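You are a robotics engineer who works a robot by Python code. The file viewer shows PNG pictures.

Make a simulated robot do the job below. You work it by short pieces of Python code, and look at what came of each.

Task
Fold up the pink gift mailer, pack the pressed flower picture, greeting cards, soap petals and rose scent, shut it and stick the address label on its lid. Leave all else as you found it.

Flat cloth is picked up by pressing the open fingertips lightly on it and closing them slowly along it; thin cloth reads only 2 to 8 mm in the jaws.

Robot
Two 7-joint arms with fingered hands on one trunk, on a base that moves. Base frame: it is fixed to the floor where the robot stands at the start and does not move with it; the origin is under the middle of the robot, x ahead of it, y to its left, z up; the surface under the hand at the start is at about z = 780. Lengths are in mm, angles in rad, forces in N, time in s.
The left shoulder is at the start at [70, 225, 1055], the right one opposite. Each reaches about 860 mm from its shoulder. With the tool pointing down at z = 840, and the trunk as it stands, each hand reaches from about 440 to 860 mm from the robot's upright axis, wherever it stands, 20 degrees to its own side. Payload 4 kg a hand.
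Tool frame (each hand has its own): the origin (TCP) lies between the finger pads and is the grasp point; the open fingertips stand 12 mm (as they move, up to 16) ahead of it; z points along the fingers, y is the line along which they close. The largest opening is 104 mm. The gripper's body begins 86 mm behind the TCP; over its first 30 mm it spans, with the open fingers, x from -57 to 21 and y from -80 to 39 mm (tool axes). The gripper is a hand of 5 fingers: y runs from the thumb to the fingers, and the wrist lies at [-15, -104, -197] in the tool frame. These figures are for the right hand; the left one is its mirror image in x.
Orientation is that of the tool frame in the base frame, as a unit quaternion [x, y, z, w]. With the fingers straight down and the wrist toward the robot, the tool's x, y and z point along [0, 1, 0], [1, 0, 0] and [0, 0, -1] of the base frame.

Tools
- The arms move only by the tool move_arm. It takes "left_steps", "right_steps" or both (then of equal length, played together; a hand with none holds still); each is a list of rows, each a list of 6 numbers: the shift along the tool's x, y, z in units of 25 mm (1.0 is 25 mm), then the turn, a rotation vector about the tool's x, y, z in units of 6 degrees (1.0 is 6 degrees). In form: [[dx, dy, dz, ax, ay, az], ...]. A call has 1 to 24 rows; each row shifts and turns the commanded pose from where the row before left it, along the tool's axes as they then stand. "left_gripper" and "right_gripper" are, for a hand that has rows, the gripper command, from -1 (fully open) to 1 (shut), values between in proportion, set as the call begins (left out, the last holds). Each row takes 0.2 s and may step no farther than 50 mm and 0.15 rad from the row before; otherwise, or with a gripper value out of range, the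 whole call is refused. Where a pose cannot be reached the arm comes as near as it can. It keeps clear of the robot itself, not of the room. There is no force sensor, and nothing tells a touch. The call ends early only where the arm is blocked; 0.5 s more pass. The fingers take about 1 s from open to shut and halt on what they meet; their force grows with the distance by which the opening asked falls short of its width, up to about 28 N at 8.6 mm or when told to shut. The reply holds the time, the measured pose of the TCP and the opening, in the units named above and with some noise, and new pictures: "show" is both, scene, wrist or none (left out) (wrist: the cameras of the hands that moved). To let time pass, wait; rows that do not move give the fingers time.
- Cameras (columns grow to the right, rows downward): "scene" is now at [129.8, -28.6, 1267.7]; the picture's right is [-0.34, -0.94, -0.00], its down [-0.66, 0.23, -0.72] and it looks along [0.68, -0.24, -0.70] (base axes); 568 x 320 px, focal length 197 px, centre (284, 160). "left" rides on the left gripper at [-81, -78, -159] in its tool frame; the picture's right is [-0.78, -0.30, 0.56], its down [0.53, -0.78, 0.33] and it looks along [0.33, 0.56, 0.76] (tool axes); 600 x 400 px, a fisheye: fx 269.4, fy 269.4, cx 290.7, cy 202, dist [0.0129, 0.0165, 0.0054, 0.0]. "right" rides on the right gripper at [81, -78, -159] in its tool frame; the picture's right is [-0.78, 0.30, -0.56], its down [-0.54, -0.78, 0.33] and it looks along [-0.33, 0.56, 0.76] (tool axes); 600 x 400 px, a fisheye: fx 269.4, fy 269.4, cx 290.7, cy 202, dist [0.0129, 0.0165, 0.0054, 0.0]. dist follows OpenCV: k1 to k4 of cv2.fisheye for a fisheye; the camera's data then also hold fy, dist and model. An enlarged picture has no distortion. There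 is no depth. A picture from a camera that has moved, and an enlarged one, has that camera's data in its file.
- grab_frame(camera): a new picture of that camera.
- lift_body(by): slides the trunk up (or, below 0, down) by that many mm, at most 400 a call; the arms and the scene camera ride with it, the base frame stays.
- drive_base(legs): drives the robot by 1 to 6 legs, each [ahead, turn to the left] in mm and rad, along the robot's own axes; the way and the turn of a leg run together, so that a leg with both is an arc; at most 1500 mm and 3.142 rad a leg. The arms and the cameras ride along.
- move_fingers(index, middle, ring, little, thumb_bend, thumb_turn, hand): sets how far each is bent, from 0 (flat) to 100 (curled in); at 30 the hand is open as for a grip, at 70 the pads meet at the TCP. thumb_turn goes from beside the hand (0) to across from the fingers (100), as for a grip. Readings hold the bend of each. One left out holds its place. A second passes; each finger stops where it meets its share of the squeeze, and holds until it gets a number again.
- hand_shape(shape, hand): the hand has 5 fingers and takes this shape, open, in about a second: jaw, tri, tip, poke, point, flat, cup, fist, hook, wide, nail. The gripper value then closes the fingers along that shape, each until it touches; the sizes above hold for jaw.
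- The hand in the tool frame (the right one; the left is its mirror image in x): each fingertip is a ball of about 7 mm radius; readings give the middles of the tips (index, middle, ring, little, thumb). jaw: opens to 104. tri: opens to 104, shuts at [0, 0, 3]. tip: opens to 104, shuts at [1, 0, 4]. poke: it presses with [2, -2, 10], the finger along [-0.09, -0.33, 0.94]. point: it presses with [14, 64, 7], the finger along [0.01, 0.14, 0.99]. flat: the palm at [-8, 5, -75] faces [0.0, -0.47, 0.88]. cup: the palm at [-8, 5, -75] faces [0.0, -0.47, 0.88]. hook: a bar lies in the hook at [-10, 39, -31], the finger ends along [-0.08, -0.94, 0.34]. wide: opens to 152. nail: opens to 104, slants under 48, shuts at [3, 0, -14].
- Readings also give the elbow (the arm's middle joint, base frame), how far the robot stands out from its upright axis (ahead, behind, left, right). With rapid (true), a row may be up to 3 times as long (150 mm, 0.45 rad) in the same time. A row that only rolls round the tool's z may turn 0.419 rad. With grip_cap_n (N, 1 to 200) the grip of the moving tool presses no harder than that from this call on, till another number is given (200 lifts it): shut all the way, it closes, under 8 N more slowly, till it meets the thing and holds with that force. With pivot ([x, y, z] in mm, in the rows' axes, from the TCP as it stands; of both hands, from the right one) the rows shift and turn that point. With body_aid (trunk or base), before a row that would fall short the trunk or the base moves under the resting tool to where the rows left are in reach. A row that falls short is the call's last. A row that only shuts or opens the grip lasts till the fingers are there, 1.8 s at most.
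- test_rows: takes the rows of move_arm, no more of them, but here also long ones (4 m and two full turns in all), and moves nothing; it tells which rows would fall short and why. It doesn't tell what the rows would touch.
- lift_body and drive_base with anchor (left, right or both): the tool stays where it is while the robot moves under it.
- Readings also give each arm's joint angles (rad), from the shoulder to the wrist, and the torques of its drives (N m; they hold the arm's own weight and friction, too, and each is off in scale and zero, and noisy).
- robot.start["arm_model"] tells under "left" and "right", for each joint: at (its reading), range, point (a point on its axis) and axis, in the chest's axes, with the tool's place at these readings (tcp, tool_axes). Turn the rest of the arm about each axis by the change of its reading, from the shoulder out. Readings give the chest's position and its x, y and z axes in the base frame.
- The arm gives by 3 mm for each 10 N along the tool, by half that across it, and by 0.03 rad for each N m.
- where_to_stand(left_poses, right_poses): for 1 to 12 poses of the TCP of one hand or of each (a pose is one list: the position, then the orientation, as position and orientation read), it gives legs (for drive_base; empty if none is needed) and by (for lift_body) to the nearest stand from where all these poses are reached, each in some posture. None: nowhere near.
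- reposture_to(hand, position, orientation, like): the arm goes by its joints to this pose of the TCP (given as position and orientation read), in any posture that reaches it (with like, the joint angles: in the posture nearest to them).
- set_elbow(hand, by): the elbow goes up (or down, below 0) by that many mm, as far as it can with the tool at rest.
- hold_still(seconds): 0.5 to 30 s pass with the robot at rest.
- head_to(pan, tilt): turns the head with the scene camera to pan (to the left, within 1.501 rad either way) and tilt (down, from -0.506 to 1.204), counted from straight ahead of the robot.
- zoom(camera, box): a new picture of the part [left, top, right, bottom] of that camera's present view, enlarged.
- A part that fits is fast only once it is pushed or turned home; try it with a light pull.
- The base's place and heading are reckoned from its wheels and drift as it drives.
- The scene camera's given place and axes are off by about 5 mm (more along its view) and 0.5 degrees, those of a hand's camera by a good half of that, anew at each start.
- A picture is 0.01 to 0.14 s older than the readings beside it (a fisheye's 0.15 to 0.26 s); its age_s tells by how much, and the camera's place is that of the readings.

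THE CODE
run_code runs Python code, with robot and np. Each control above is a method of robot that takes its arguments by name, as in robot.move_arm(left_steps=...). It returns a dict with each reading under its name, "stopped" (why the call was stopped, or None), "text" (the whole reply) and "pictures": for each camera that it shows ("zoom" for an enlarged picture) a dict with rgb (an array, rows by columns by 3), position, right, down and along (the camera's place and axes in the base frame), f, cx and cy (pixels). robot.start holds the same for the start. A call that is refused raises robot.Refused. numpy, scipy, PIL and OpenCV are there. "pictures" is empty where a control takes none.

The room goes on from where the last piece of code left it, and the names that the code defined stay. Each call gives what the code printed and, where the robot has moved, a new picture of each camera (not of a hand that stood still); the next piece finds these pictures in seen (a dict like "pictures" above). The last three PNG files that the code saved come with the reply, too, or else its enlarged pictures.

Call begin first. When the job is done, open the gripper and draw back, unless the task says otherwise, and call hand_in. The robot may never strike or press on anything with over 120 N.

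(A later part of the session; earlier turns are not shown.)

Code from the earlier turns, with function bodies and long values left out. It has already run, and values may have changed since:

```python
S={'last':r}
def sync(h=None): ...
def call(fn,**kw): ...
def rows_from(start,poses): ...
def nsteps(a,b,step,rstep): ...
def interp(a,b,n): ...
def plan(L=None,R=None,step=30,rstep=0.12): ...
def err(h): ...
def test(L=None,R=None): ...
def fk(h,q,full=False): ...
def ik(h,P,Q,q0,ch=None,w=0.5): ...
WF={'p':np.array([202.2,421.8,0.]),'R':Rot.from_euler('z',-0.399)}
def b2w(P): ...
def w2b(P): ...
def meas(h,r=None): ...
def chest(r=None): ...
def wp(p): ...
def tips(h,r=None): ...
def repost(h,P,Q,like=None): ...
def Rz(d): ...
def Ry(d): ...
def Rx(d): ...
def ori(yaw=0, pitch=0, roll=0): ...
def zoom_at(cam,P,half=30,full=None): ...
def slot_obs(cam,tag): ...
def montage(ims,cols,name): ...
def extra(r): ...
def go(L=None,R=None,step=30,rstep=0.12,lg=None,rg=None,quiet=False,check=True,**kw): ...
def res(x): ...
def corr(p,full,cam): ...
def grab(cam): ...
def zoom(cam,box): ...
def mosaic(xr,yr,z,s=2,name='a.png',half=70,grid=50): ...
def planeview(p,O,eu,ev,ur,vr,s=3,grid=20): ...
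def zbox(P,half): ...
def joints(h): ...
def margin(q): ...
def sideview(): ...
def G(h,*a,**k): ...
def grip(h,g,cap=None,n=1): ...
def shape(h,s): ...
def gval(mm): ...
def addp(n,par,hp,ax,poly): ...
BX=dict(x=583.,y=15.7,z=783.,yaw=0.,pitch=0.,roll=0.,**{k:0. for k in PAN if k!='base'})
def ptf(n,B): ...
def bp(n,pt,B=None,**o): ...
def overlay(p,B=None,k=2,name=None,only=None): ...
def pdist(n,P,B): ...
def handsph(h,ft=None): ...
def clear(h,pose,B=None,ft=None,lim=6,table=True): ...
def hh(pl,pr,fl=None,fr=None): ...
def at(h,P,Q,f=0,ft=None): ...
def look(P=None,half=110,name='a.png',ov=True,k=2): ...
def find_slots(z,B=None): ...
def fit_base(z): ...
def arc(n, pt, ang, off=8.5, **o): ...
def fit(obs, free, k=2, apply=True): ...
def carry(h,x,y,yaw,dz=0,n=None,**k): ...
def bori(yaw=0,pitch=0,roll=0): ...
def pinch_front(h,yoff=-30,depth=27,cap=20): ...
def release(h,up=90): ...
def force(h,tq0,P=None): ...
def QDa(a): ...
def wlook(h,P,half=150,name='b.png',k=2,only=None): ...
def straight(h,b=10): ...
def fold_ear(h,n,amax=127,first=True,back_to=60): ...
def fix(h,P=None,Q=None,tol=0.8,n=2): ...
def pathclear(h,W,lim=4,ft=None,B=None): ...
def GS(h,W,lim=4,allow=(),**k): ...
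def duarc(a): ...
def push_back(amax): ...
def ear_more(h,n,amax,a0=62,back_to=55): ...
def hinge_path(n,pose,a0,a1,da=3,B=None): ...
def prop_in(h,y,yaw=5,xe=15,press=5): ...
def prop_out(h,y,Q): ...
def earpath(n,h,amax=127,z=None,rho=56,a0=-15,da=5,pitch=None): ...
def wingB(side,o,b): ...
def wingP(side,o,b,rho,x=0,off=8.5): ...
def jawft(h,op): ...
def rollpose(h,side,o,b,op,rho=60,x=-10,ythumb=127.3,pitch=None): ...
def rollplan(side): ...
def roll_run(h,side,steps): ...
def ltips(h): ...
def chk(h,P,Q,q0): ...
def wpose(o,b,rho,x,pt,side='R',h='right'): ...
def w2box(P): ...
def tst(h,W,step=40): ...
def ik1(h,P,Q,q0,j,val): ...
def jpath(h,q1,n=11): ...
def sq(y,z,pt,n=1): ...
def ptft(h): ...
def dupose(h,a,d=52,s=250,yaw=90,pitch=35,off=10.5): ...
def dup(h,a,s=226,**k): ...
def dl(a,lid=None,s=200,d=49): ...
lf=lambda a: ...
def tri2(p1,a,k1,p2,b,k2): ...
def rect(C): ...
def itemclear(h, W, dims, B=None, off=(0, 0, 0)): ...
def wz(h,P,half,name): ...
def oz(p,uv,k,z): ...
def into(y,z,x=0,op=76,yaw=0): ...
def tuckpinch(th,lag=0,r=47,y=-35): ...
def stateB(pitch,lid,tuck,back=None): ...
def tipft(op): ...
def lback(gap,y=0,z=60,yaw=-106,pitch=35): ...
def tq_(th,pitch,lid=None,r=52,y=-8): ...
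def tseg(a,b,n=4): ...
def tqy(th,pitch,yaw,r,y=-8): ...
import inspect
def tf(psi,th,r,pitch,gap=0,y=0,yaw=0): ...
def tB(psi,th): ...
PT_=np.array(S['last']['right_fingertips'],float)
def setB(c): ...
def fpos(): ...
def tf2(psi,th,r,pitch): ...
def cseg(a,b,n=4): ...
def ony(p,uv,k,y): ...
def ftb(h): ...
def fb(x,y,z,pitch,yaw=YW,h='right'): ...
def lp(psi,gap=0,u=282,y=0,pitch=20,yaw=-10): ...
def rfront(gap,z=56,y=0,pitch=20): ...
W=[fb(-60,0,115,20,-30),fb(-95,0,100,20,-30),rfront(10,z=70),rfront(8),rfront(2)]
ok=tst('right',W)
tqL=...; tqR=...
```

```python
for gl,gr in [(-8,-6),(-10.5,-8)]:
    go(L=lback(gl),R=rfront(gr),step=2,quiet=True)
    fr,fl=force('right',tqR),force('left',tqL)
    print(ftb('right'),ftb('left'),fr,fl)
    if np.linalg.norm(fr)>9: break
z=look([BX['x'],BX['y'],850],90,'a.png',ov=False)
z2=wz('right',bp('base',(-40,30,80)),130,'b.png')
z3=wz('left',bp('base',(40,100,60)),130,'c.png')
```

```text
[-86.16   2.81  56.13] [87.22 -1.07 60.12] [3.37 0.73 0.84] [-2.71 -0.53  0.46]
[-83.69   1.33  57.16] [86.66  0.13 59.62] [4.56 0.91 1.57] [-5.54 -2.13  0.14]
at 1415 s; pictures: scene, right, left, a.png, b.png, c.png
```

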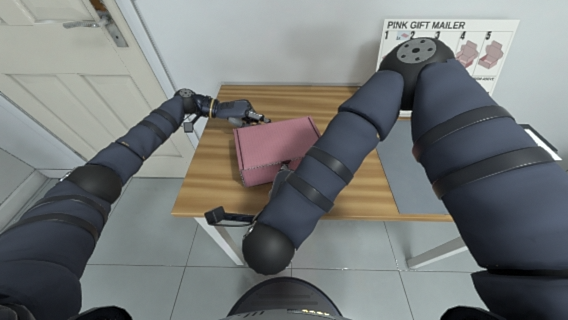

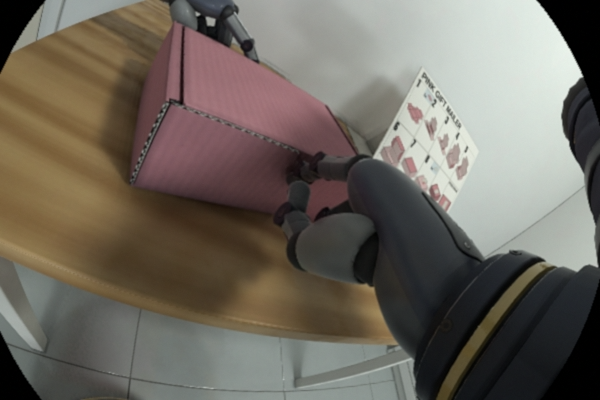

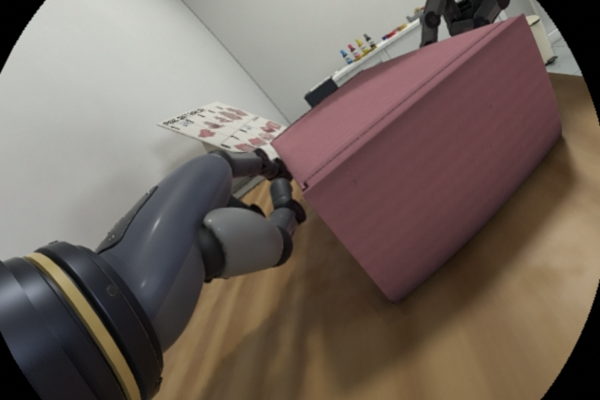

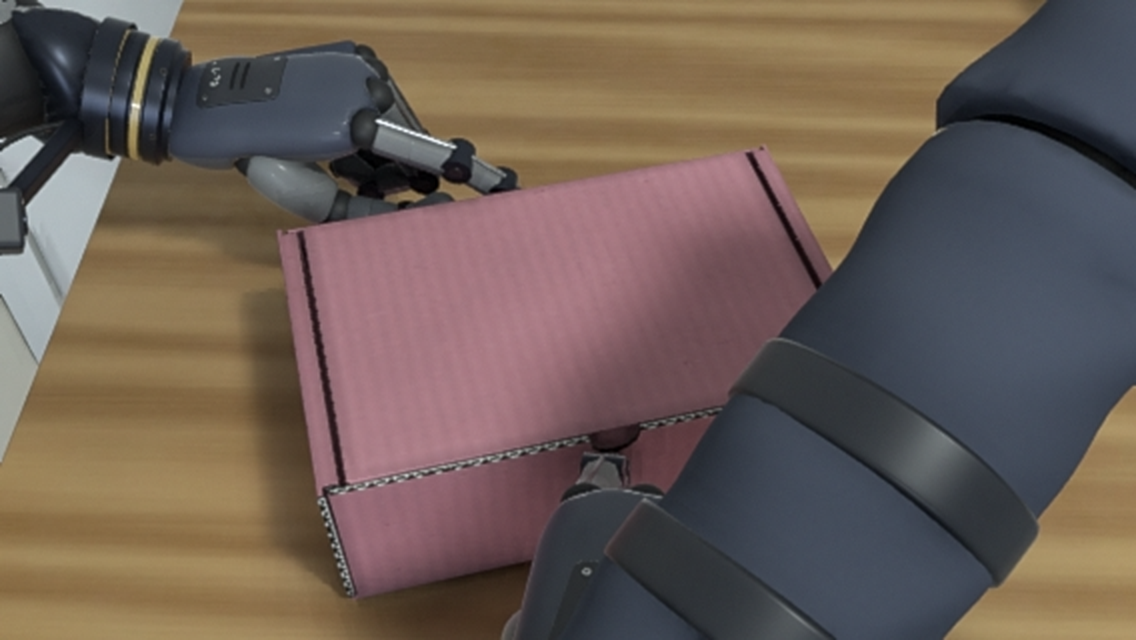

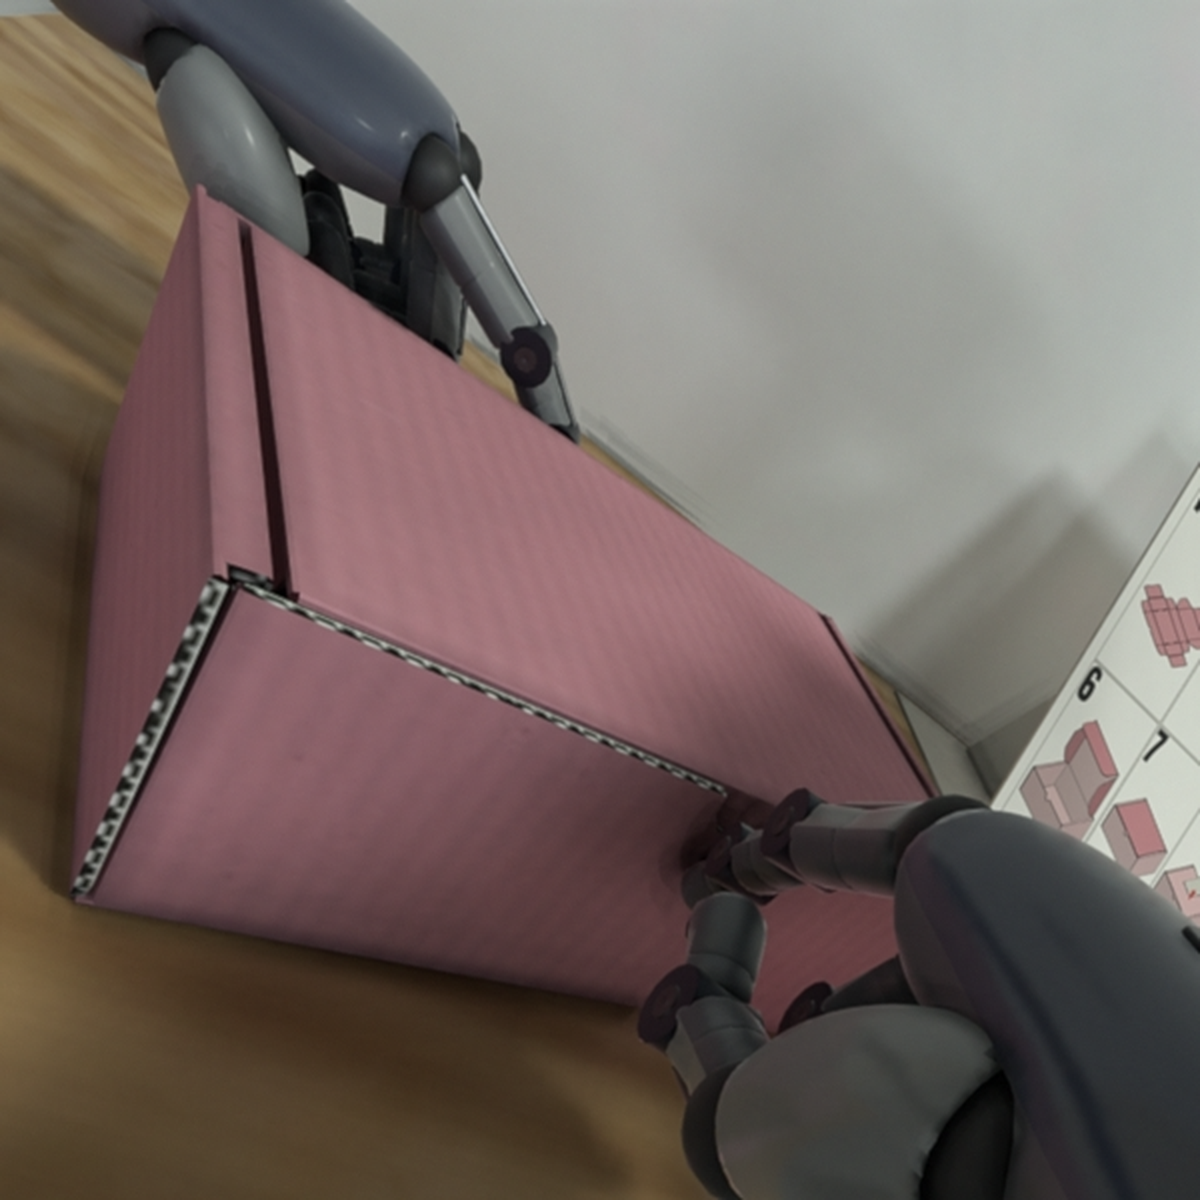

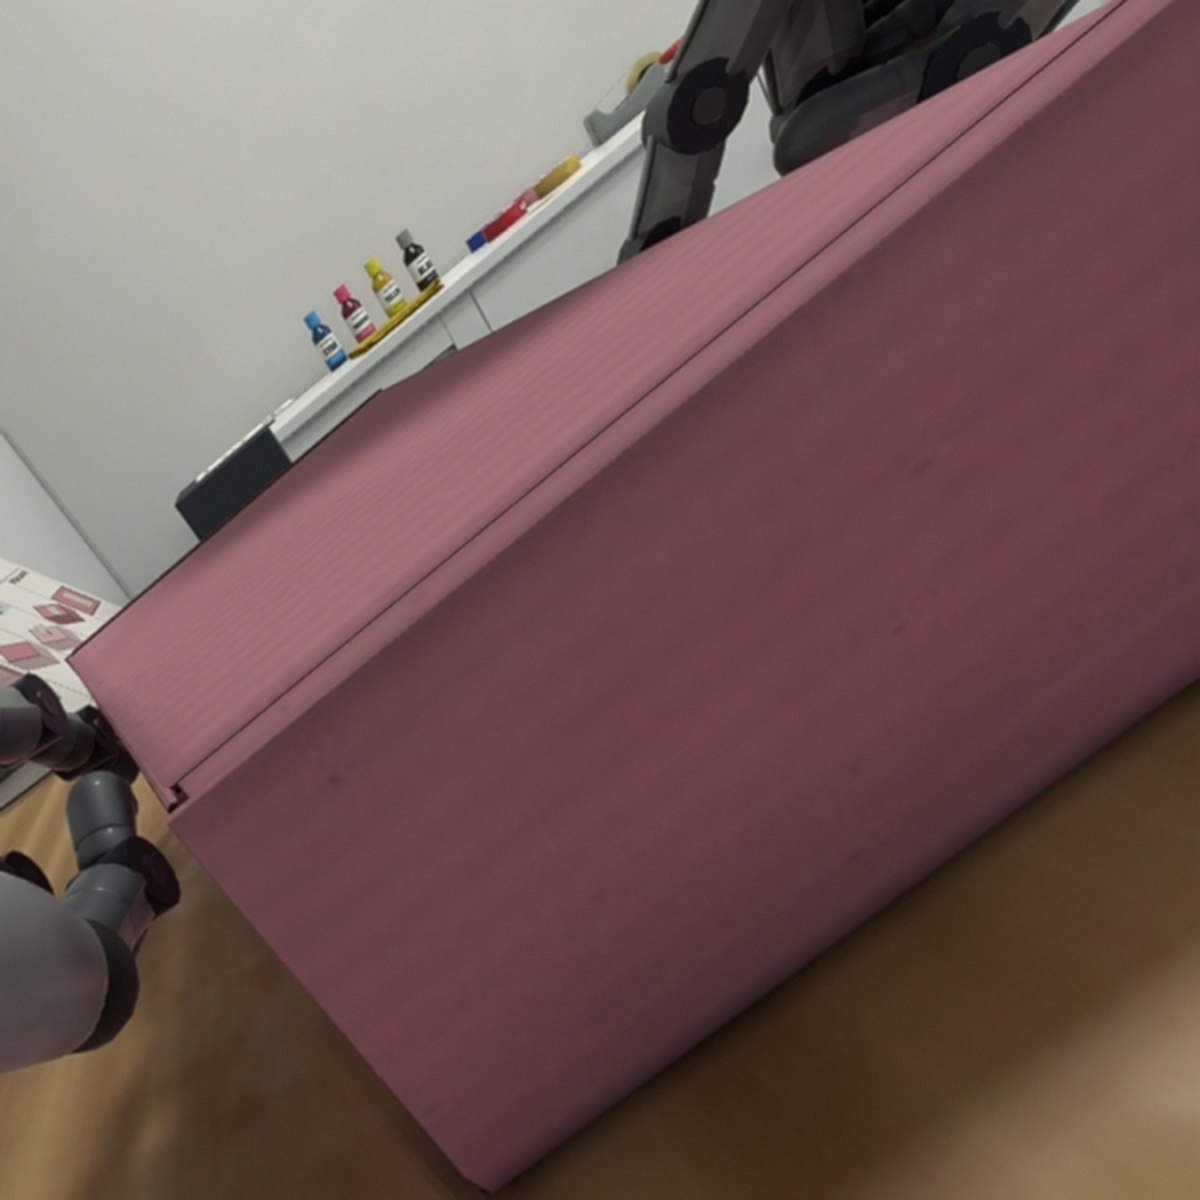

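```python
go(L=lback(-4),R=rfront(-2),step=1.5,quiet=True)
go(L=lback(8),R=rfront(8),step=2,quiet=True)
call('hold_still',seconds=2)
z=look([BX['x'],BX['y'],850],90,'a.png',ov=False)
z2=wz('right',bp('base',(-40,30,80)),130,'b.png')
z3=wz('left',bp('base',(20,100,60)),150,'c.png')
```

```text
at 1420 s; pictures: scene, right, left, a.png, b.png, c.png
```

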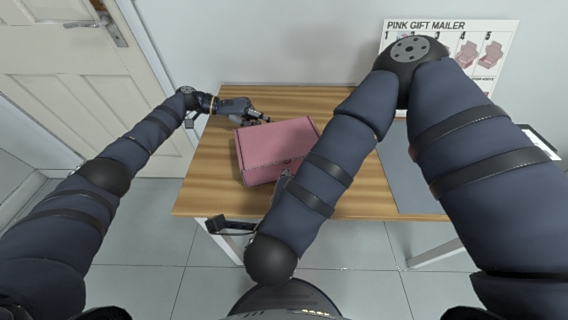

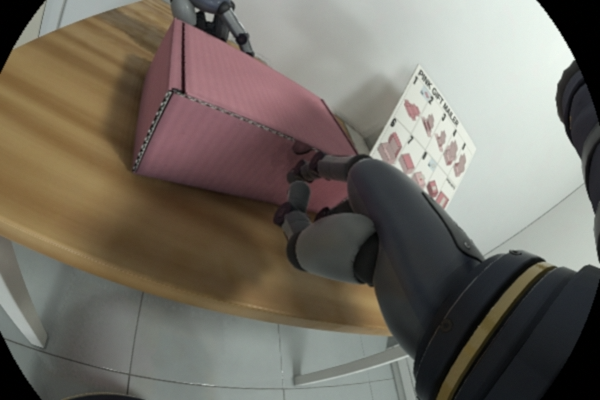

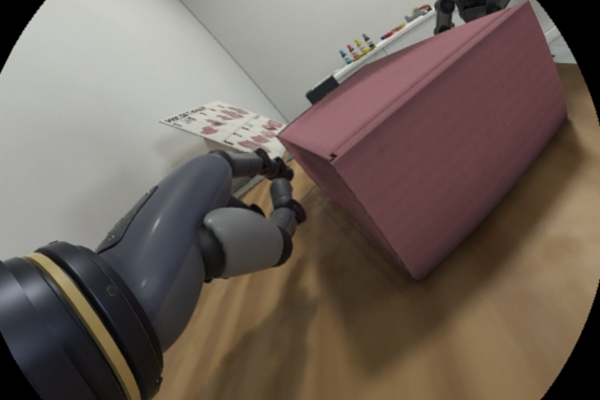

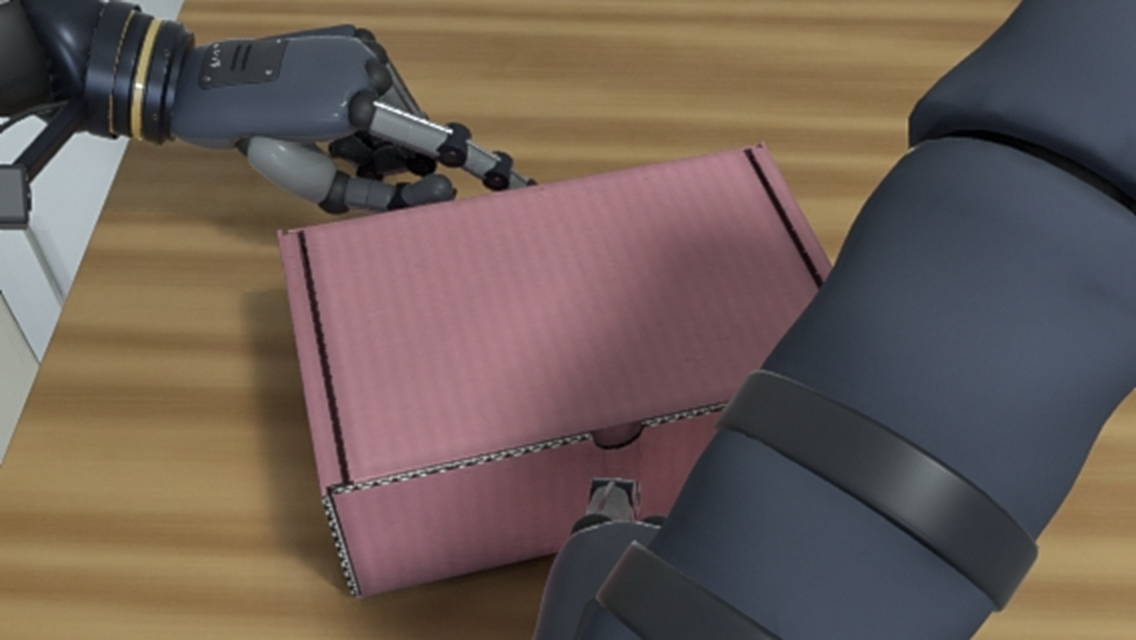

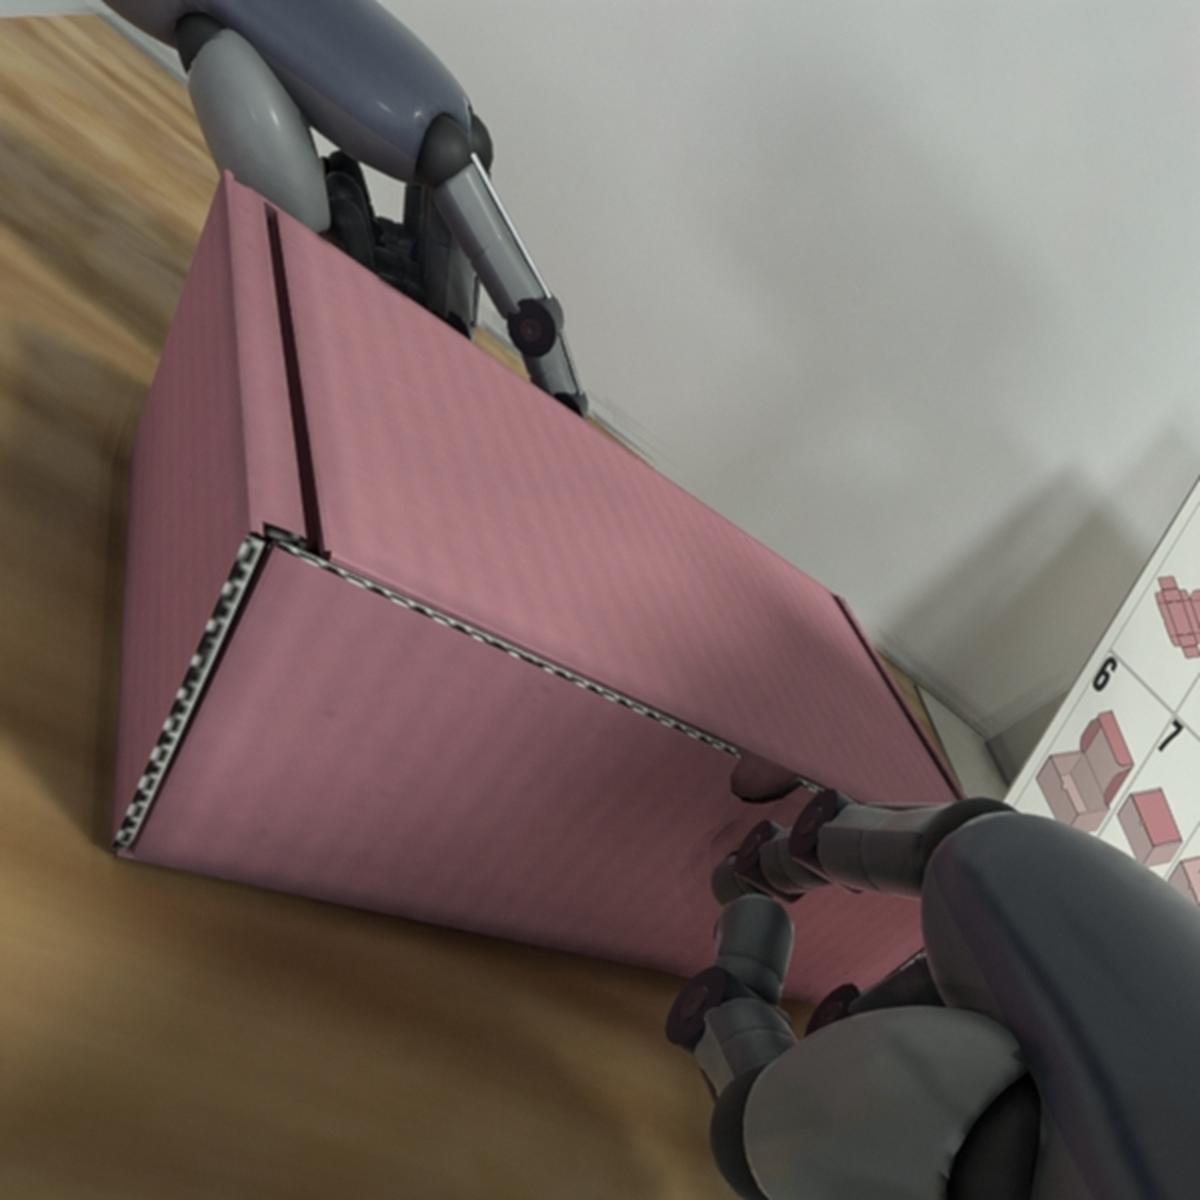

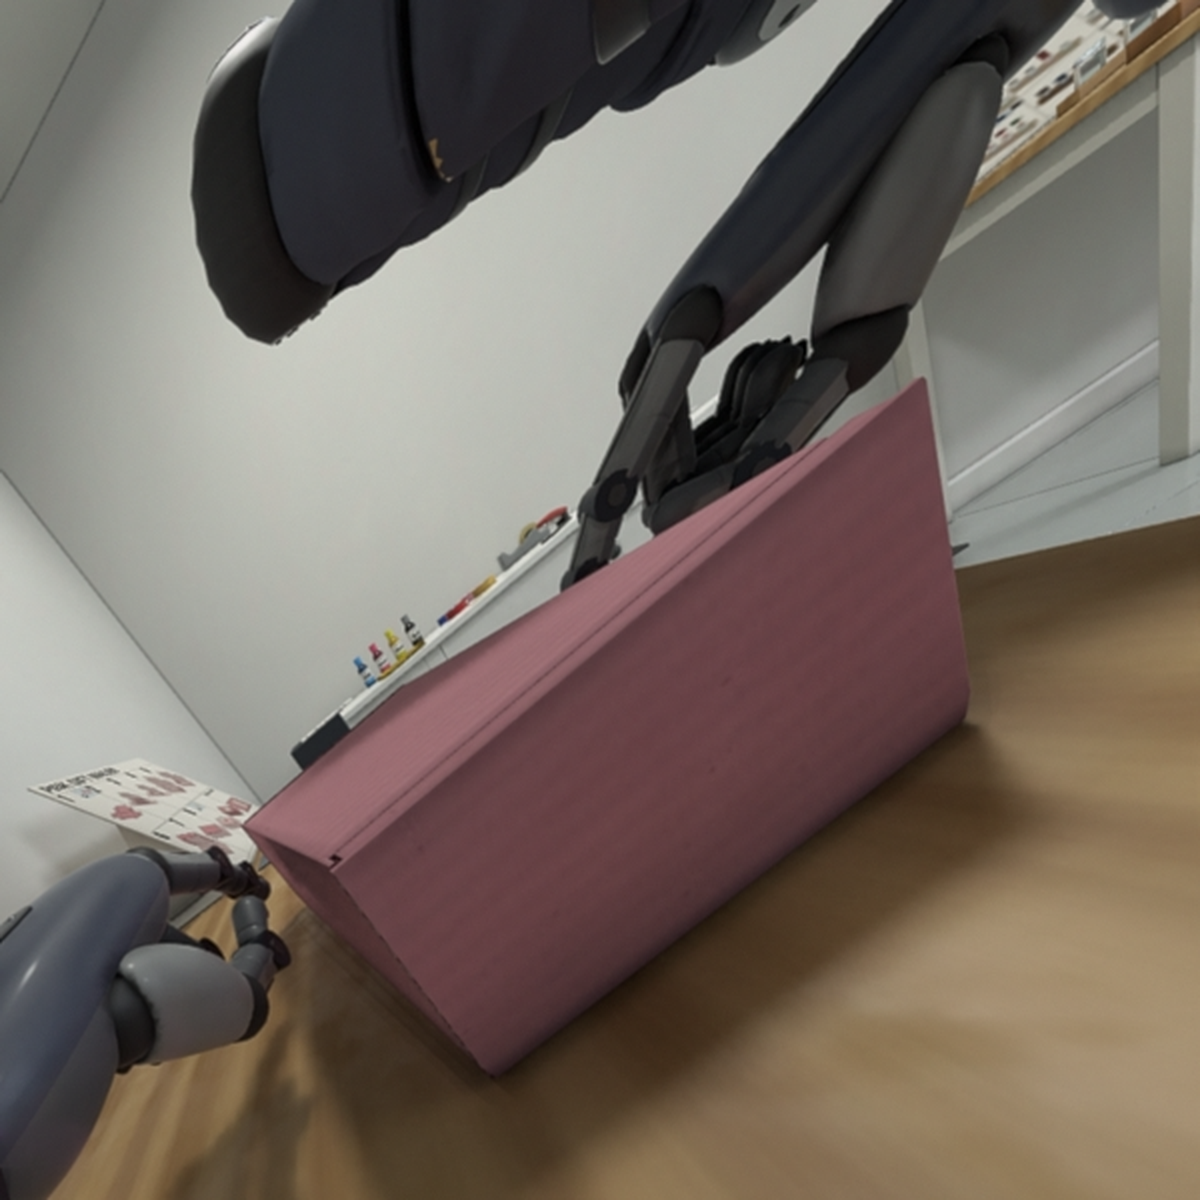

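```python
BX.update(back=89.5,front=89.5,lid=90.5,tuck=89)
W=[rfront(12,z=75),fb(-92,0,105,20,-30),fb(-60,-10,130,20,-30),fb(-20,-120,170,20,-10),(np.array([560,-260,980.]),ori(0,30))]
ok=tst('right',W); print(pathclear('right',W,6))
WLb=[lback(16),lback(24,y=60),lback(34,y=200,z=75),(np.array([560,380,990.]),ori(-70,30))]
ok2=tst('left',WLb); print(pathclear('left',WLb,6))
if ok and ok2:
    GS('right',W,step=20); GS('left',WLb,step=20)
    z=look([BX['x'],BX['y'],830],80,'a.png')
    print(joints('right'),joints('left'))
```

```text
12 right hand would fall short: row 9, 10, 11, 12 (row 9: joint 4 at its end (1 is at the shoulder); short by 17.0 mm and 0.017 rad; the last pose is in reach with the trunk moved by -50.0 mm; with body_aid the robot looks for a place from which the rows are in reach)
right fingertips at the last pose, as now bent (base frame): [[664.0, -51.0, 1013.0], [572.0, -37.0, 1029.0], [561.0, -48.0, 1031.0], [555.0, -58.0, 1035.0], [628.0, -31.0, 1021.0]]
{}
13 every row is in reach
left fingertips at the last pose, as now bent (base frame): [[850.0, 487.0, 1022.0], [881.0, 574.0, 1037.0], [896.0, 577.0, 1040.0], [908.0, 579.0, 1043.0], [850.0, 529.0, 1029.0]]
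{}
at 1420 s; pictures: scene
```

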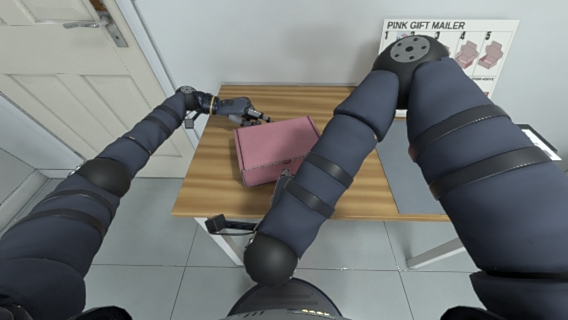

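```python
W=[rfront(12,z=75),fb(-92,0,105,20,-30),fb(-60,-10,135,20,-30),(np.array([590,-60,990.]),ori(0,25))]
ok=tst('right',W); print(pathclear('right',W,6))
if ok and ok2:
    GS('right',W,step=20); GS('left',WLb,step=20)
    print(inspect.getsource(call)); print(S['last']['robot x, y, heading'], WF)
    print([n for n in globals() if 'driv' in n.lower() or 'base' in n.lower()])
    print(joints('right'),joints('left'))
```

```text
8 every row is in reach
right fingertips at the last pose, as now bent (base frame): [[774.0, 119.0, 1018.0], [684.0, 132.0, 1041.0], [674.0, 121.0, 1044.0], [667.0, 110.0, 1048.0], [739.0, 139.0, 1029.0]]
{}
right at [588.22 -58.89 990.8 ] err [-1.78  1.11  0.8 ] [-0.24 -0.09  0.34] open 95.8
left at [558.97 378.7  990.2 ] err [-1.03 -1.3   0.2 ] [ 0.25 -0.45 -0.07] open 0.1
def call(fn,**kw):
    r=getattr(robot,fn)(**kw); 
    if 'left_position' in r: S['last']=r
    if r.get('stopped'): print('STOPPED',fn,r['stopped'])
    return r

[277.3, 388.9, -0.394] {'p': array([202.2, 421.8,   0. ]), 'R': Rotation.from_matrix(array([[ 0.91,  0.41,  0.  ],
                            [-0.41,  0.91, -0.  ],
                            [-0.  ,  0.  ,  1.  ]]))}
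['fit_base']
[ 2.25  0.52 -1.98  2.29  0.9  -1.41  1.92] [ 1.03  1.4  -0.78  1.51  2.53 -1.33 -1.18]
at 1429 s; pictures: scene, right, left
```

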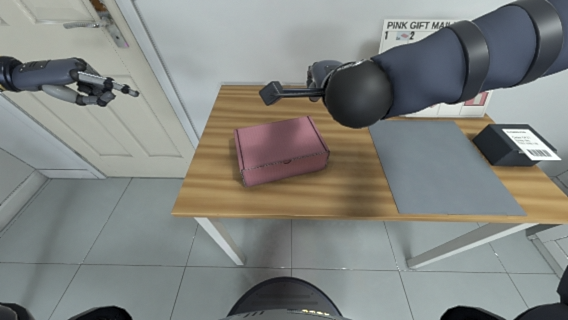

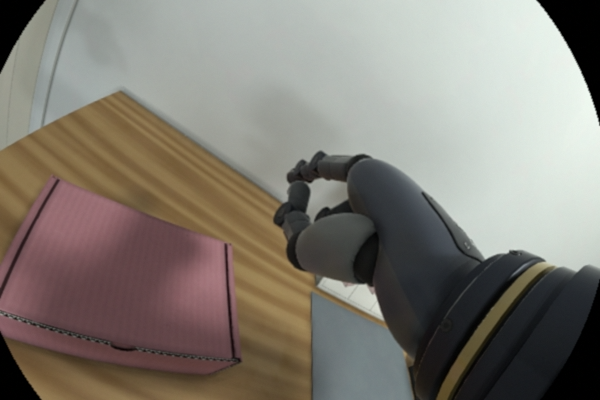

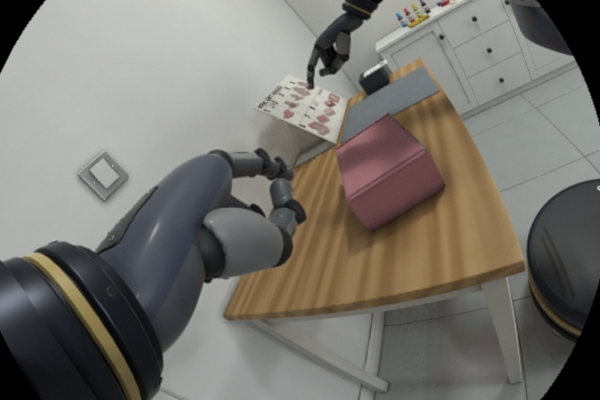

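```python
def ch_at(x,y,hd,z=1057.4): 
    R=Rz(hd); return (np.array([x,y,0])+R.apply([2.5,1,0])+[0,0,z],R.as_matrix())
print(chest())
pick=[(np.array([505,-665,862.]),ori(0,72)),(np.array([552,-665,857.5]),ori(0,72)),(np.array([540,-665,900.]),ori(0,72))]
place=[(bp('base',(-48,-20,140)),bori(0,72)),(bp('base',(-48,-20,95)),bori(0,72)),(bp('base',(-100,-20,95)),bori(0,72))]
lpress=[at('left',bp('base',(40,-20,88)),bori(-90,30),ft=ptft('left')),at('left',bp('base',(-20,-20,88)),bori(-90,30),ft=ptft('left'))]
for st in [(0,0,0),(0,0,-15),(0,0,-25),(-20,-100,0),(0,-300,0),(-30,0,0)]:
    ch=ch_at(*st); print(st)
    for nm,h,PS,q0 in [('pick','right',pick,np.array([1.4,0.6,-1.3,1.6,0.5,-1.2,1.2])),('place','right',place,np.array([1.5,0.45,-1.6,2.0,0.5,-1.5,1.3])),('lp','left',lpress,joints('left'))]:
        q=q0; o=[]
        for p in PS: q,e=ik(h,p[0],p[1],q,ch); o.append(round(e))
        print('   ',nm,o,q.round(2))
```

```text
(array([  83.3 ,    1.82, 1055.5 ]), array([[ 1.  , -0.02, -0.  ],
       [ 0.02,  1.  ,  0.  ],
       [ 0.  ,  0.  ,  1.  ]]))
(0, 0, 0)
    pick [55, 54, 52] [-0.79  1.4   0.35  1.49 -1.57 -0.76  3.  ]
    place [0, 0, 0] [ 1.22  0.56 -2.03  2.16 -0.98 -1.6   1.91]
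    lp [0, 0] [ 1.07  0.76 -1.15  1.6   2.03 -0.7  -0.9 ]
(0, 0, -15)
    pick [0, 0, 0] [ 0.71  1.09 -0.84  1.04  0.65  0.7   0.66]
    place [0, 0, 0] [ 1.26  0.29 -2.02  1.99 -0.92 -1.44  1.98]
    lp [0, 0] [ 0.88  1.19 -1.02  1.83  2.15 -0.56 -0.94]
(0, 0, -25)
    pick [0, 0, 0] [ 0.96  0.8  -0.99  0.85  0.45  0.7   0.77]
    place [0, 0, 0] [ 1.28  0.11 -2.02  1.86 -0.9  -1.33  2.04]
    lp [0, 0] [ 0.68  1.51 -0.96  1.94  2.56 -0.42 -1.27]
(-20, -100, 0)
    pick [17, 17, 15] [-0.59  1.46  0.08  1.62 -1.57 -0.84  3.  ]
    place [0, 0, 0] [ 1.28  0.22 -2.02  1.93 -0.79 -1.68  1.9 ]
    lp [0, 0] [ 1.03  0.86 -1.03  1.44  2.22 -0.92 -1.16]
(0, -300, 0)
    pick [0, 0, 0] [ 1.04  1.46 -1.71  2.1  -1.2  -1.14  2.42]
    place [0, 0, 0] [ 1.17 -0.36 -1.93  1.33 -0.66 -1.61  1.85]
    lp [0, 0] [ 1.    1.05 -0.93  1.07  2.43 -1.36 -1.5 ]
(-30, 0, 0)
    pick [54, 55, 51] [-0.32  1.41 -0.07  1.42 -1.57 -0.71  3.  ]
    place [0, 0, 0] [ 1.24  0.57 -2.    2.09 -0.94 -1.53  1.96]
    lp [0, 0] [ 1.1   0.69 -1.15  1.45  2.08 -0.75 -0.98]
at 1429 s; pictures: none, as the robot has not moved
```

```python
def basew():
    x,y,h=S['last']['robot x, y, heading']; p=b2w([x,y,0]); return p[:2].round(1), round(np.degrees(h)-np.degrees(WF['R'].as_rotvec()[2]),1)
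print(basew())
call('drive_base',legs=[[0,np.radians(34)],[-105,0],[0,np.radians(-57)]]); sync(); print(basew())
print(meas('left')[0],meas('right')[0])
call('head_to',pan=-0.45,tilt=0.6)
z=look([600,-665,850],45,'a.png',ov=False)
```

```text
(array([82. ,  0.6]), np.float64(1.5))
(array([  0.7, -58.9]), np.float64(-18.2))
[575.64 140.72 989.8 ] [ 455.86 -280.95  989.2 ]
at 1436 s; pictures: scene, right, left, a.png
```

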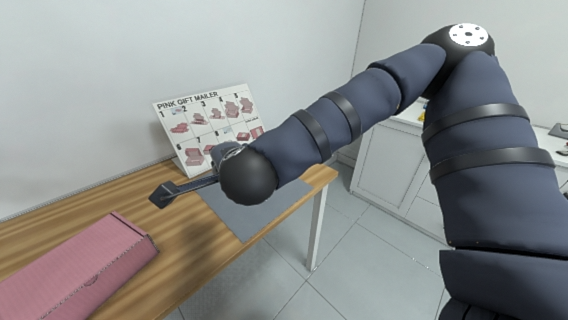

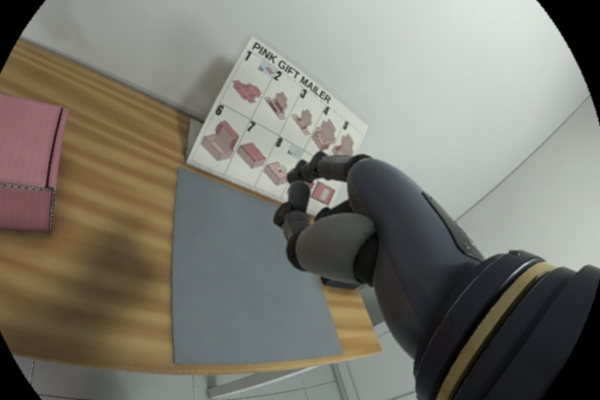

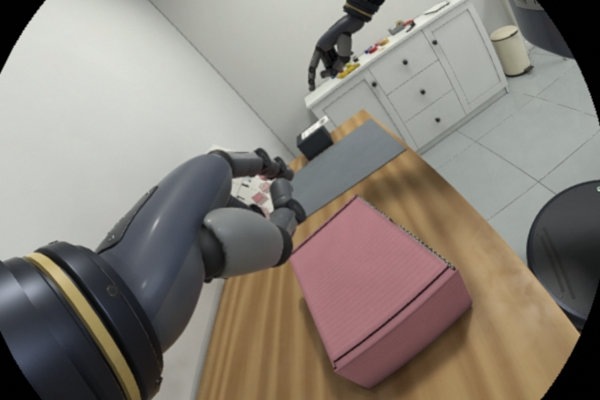

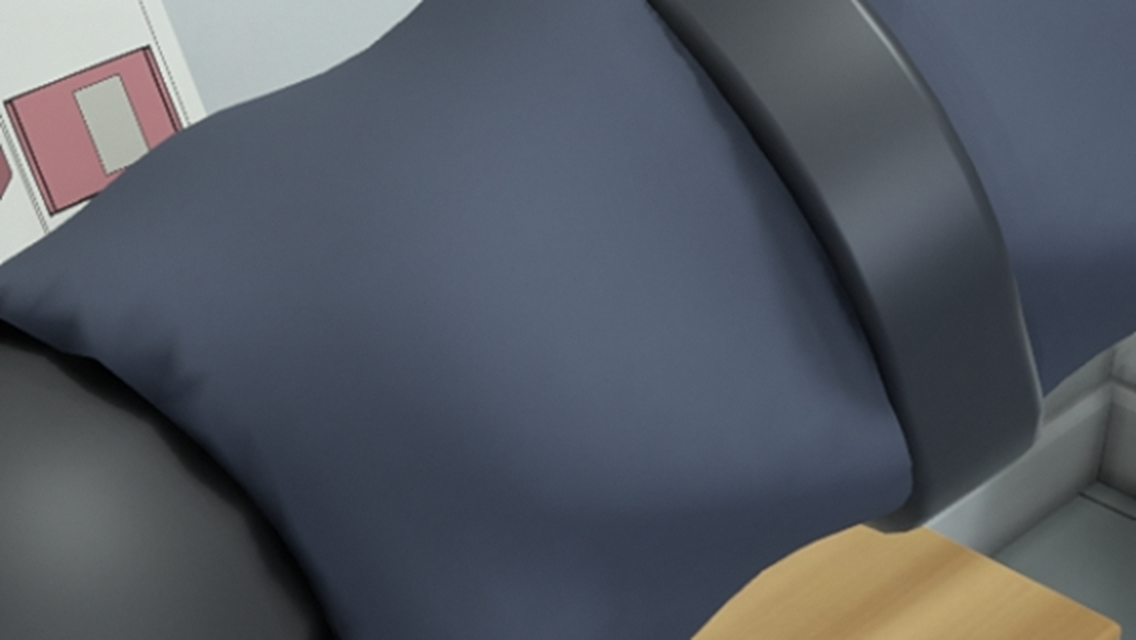

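```python
shape('right','tri'); sync('right')
W=[(np.array([480,-450,985.]),ori(-10,35)),(np.array([470,-640,950.]),ori(-5,50))]
ok=tst('right',W+[(np.array([480,-665,880.]),ori(0,72)),(np.array([552,-665,857.5]),ori(0,72))])
if ok:
    G('right',W,step=30,g=gval(30)); print(joints('right'))
    z=look([600,-665,850],40,'a.png',ov=False)
    zr1=wz('right',np.array([580,-665,857.]),90,'b.png')
    zb=look([870,-640,880],30,'c.png',ov=False)
```

```text
15 every row is in reach
right fingertips at the last pose, as now bent (base frame): [[458.0, -411.0, 912.0], [451.0, -427.0, 912.0], [373.0, -411.0, 868.0], [362.0, -418.0, 869.0], [420.0, -404.0, 803.0]]
right at [ 470.37 -643.1   950.9 ] err [ 0.37 -3.1   0.9 ] [ 0.05 -0.01  0.08] open 29.1
[ 1.43  1.46 -1.59  1.77 -0.93 -0.14  2.46]
at 1440 s; pictures: scene, right, a.png, b.png, c.png
```

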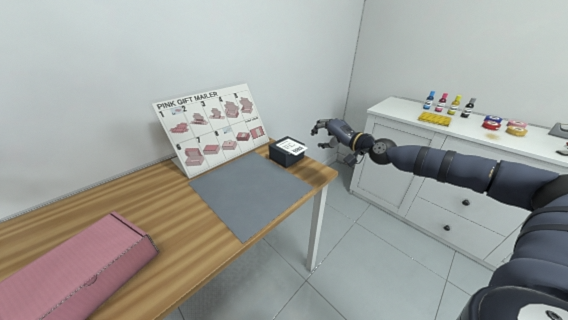

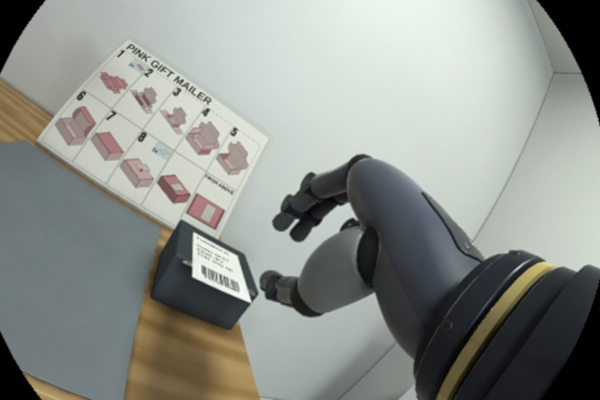

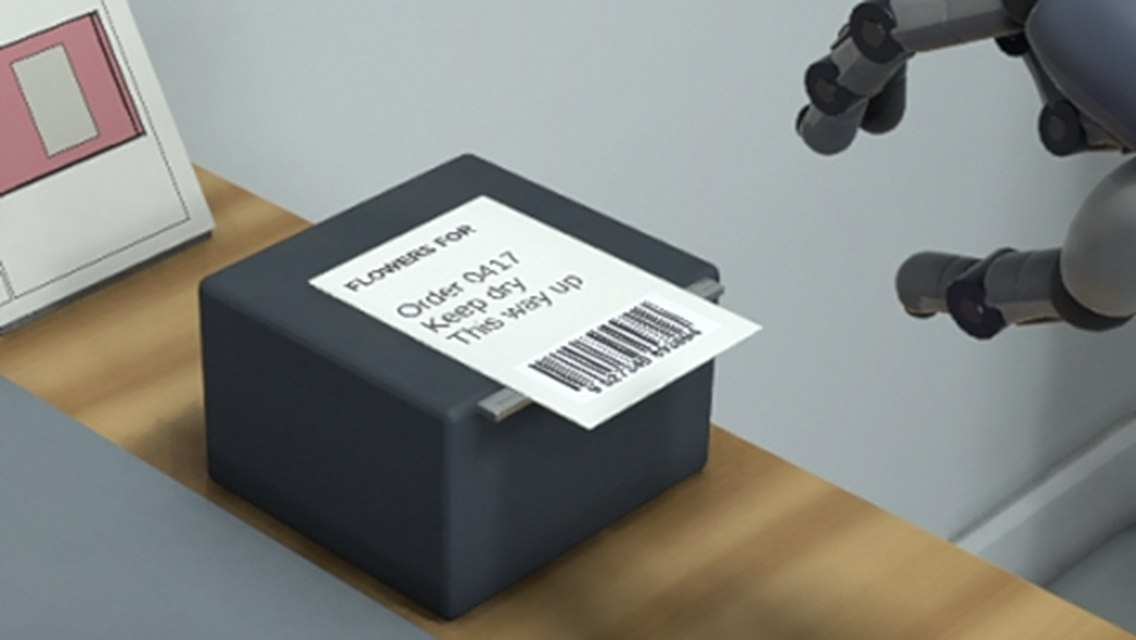

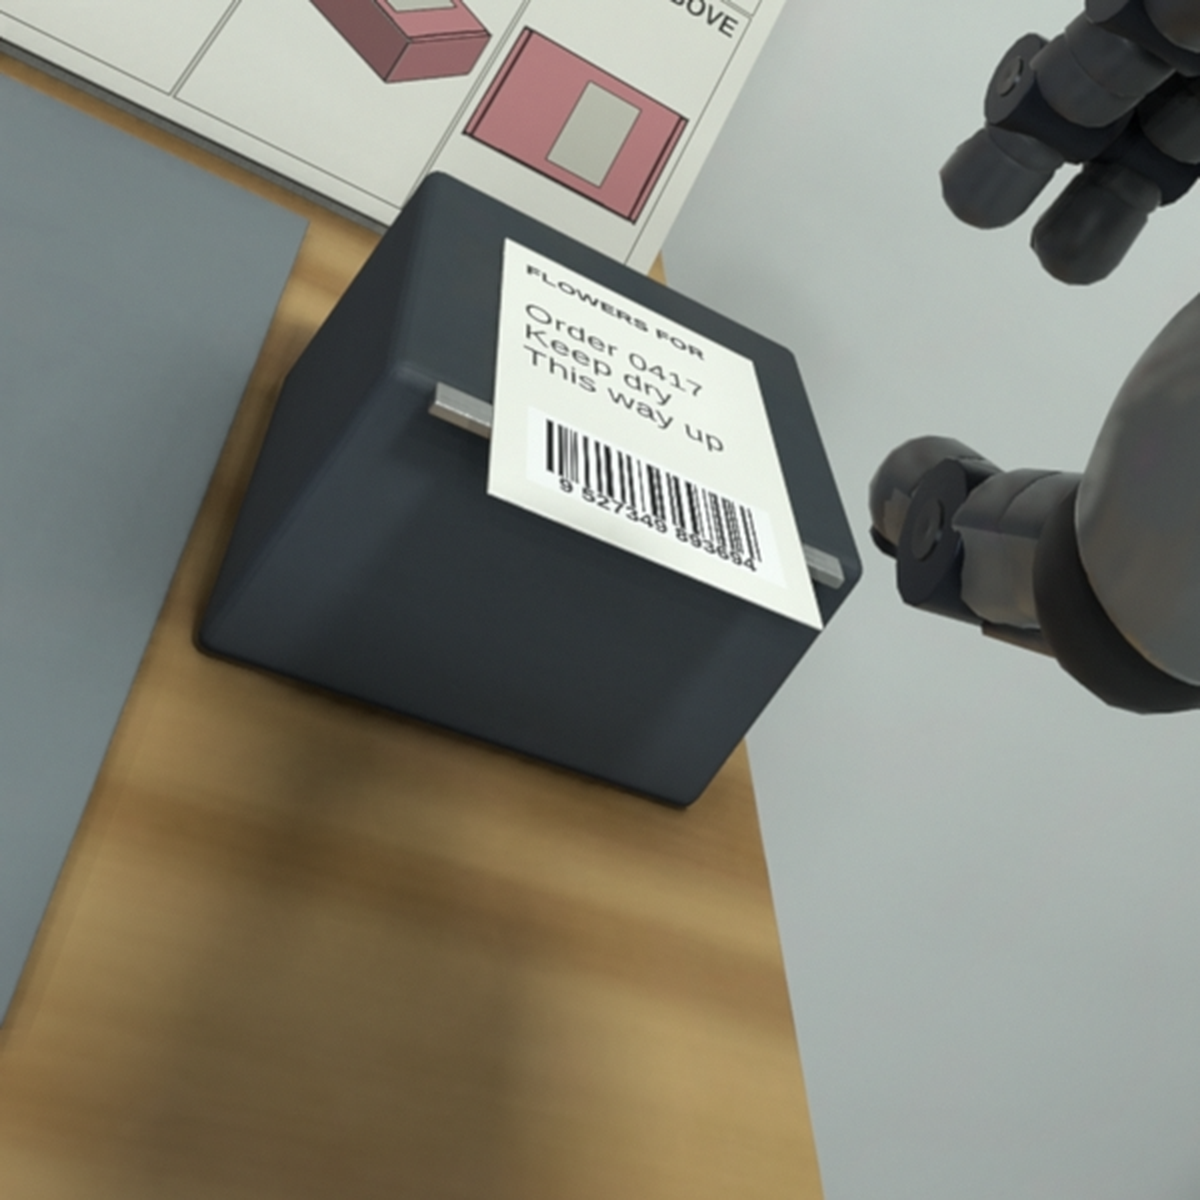

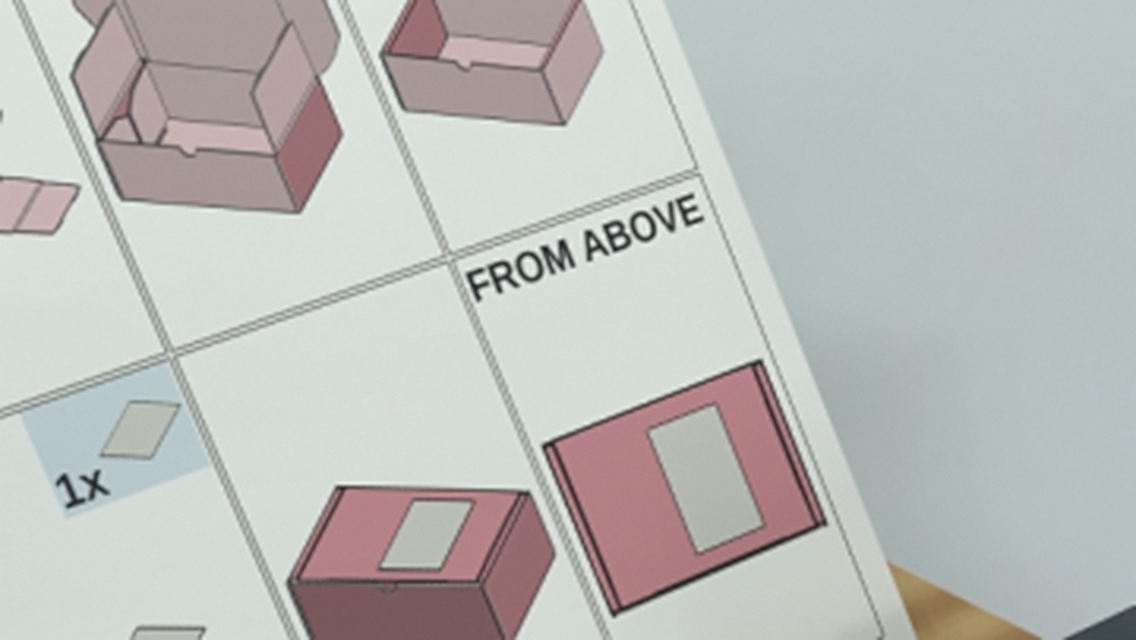

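```python
cs=[(588,430),(762,327),(484,196),(308,279)]; cw=[(487,492),(822,630),(752,362),(506,238)]
LC=[]
for a,b in zip(cs,cw):
    r=tri2(z,a,2,zr1,b,2); LC.append(r[0]); print(r, oz(zr1,b,2,857.5), oz(z,a,2,857.5))
LC=np.array(LC); print(np.linalg.norm(LC-np.roll(LC,1,0),axis=1))
print('bar',tri2(z,(497,413),2,zr1,(432,402),2), tri2(z,(724,289),2,zr1,(845,578),2))
print('printer foot',oz(zr1,(198,648),2,781.5),oz(zr1,(690,806),2,781.5))
```

```text
(array([ 547.92, -617.76,  857.56]), [0.3, 0.3]) [ 548.5  -618.01  857.5 ] [ 547.66 -617.46  857.5 ]
(array([ 548.92, -692.8 ,  858.23]), [0.2, 0.2]) [ 549.95 -693.36  857.5 ] [ 549.83 -694.01  857.5 ]
(array([ 661.97, -691.38,  858.43]), [0.3, 0.3]) [ 664.97 -692.73  857.5 ] [ 662.87 -692.18  857.5 ]
(array([ 662.09, -616.6 ,  858.23]), [0.0, 0.0]) [ 664.01 -616.98  857.5 ] [ 663.03 -617.42  857.5 ]
[114.19  75.06 113.06  74.78]
bar (array([ 571.08, -605.36,  857.44]), [0.2, 0.2]) (array([ 572.35, -703.37,  857.73]), [0.6, 0.6])
printer foot [ 585.11 -598.26  781.5 ] [ 588.36 -715.93  781.5 ]
at 1440 s; pictures: none, as the robot has not moved
```

```python
LY=-655.3; LQ=ori(0.4,74)
def lpick(dx=0,dz=0): return (np.array([559+dx,LY,858+dz])-LQ.apply([0,0,3.5]),LQ)
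W=[lpick(-70,35),lpick(-35,0)]
ok=tst('right',W+[lpick()]); print(clear('right',lpick(),lim=30))
if ok:
    G('right',W,step=15,rstep=0.08); sync('right'); G('right',W[-1]); fix('right')
    print(joints('right'))
    z=look([560,-655,850],40,'a.png',ov=False)
    zr1=wz('right',np.array([560,-655,857.]),90,'b.png')
```

```text
7 every row is in reach
right fingertips at the last pose, as now bent (base frame): [[454.0, -399.0, 880.0], [447.0, -416.0, 880.0], [380.0, -404.0, 869.0], [370.0, -411.0, 869.0], [438.0, -402.0, 837.0]]
{'table:wrist': 15.1}
right at [ 520.67 -656.67  859.1 ] err [ 0.04 -1.35  0.14] [-0.02 -0.03  0.23] open 29.1
right at [ 519.65 -656.58  859.6 ] err [-0.99 -1.26  0.64] [-0.02  0.11 -0.36] open 29.1
[ 0.34  0.59  0.06  1.25 -0.52  0.6   1.18]
at 1446 s; pictures: scene, right, a.png, b.png
```

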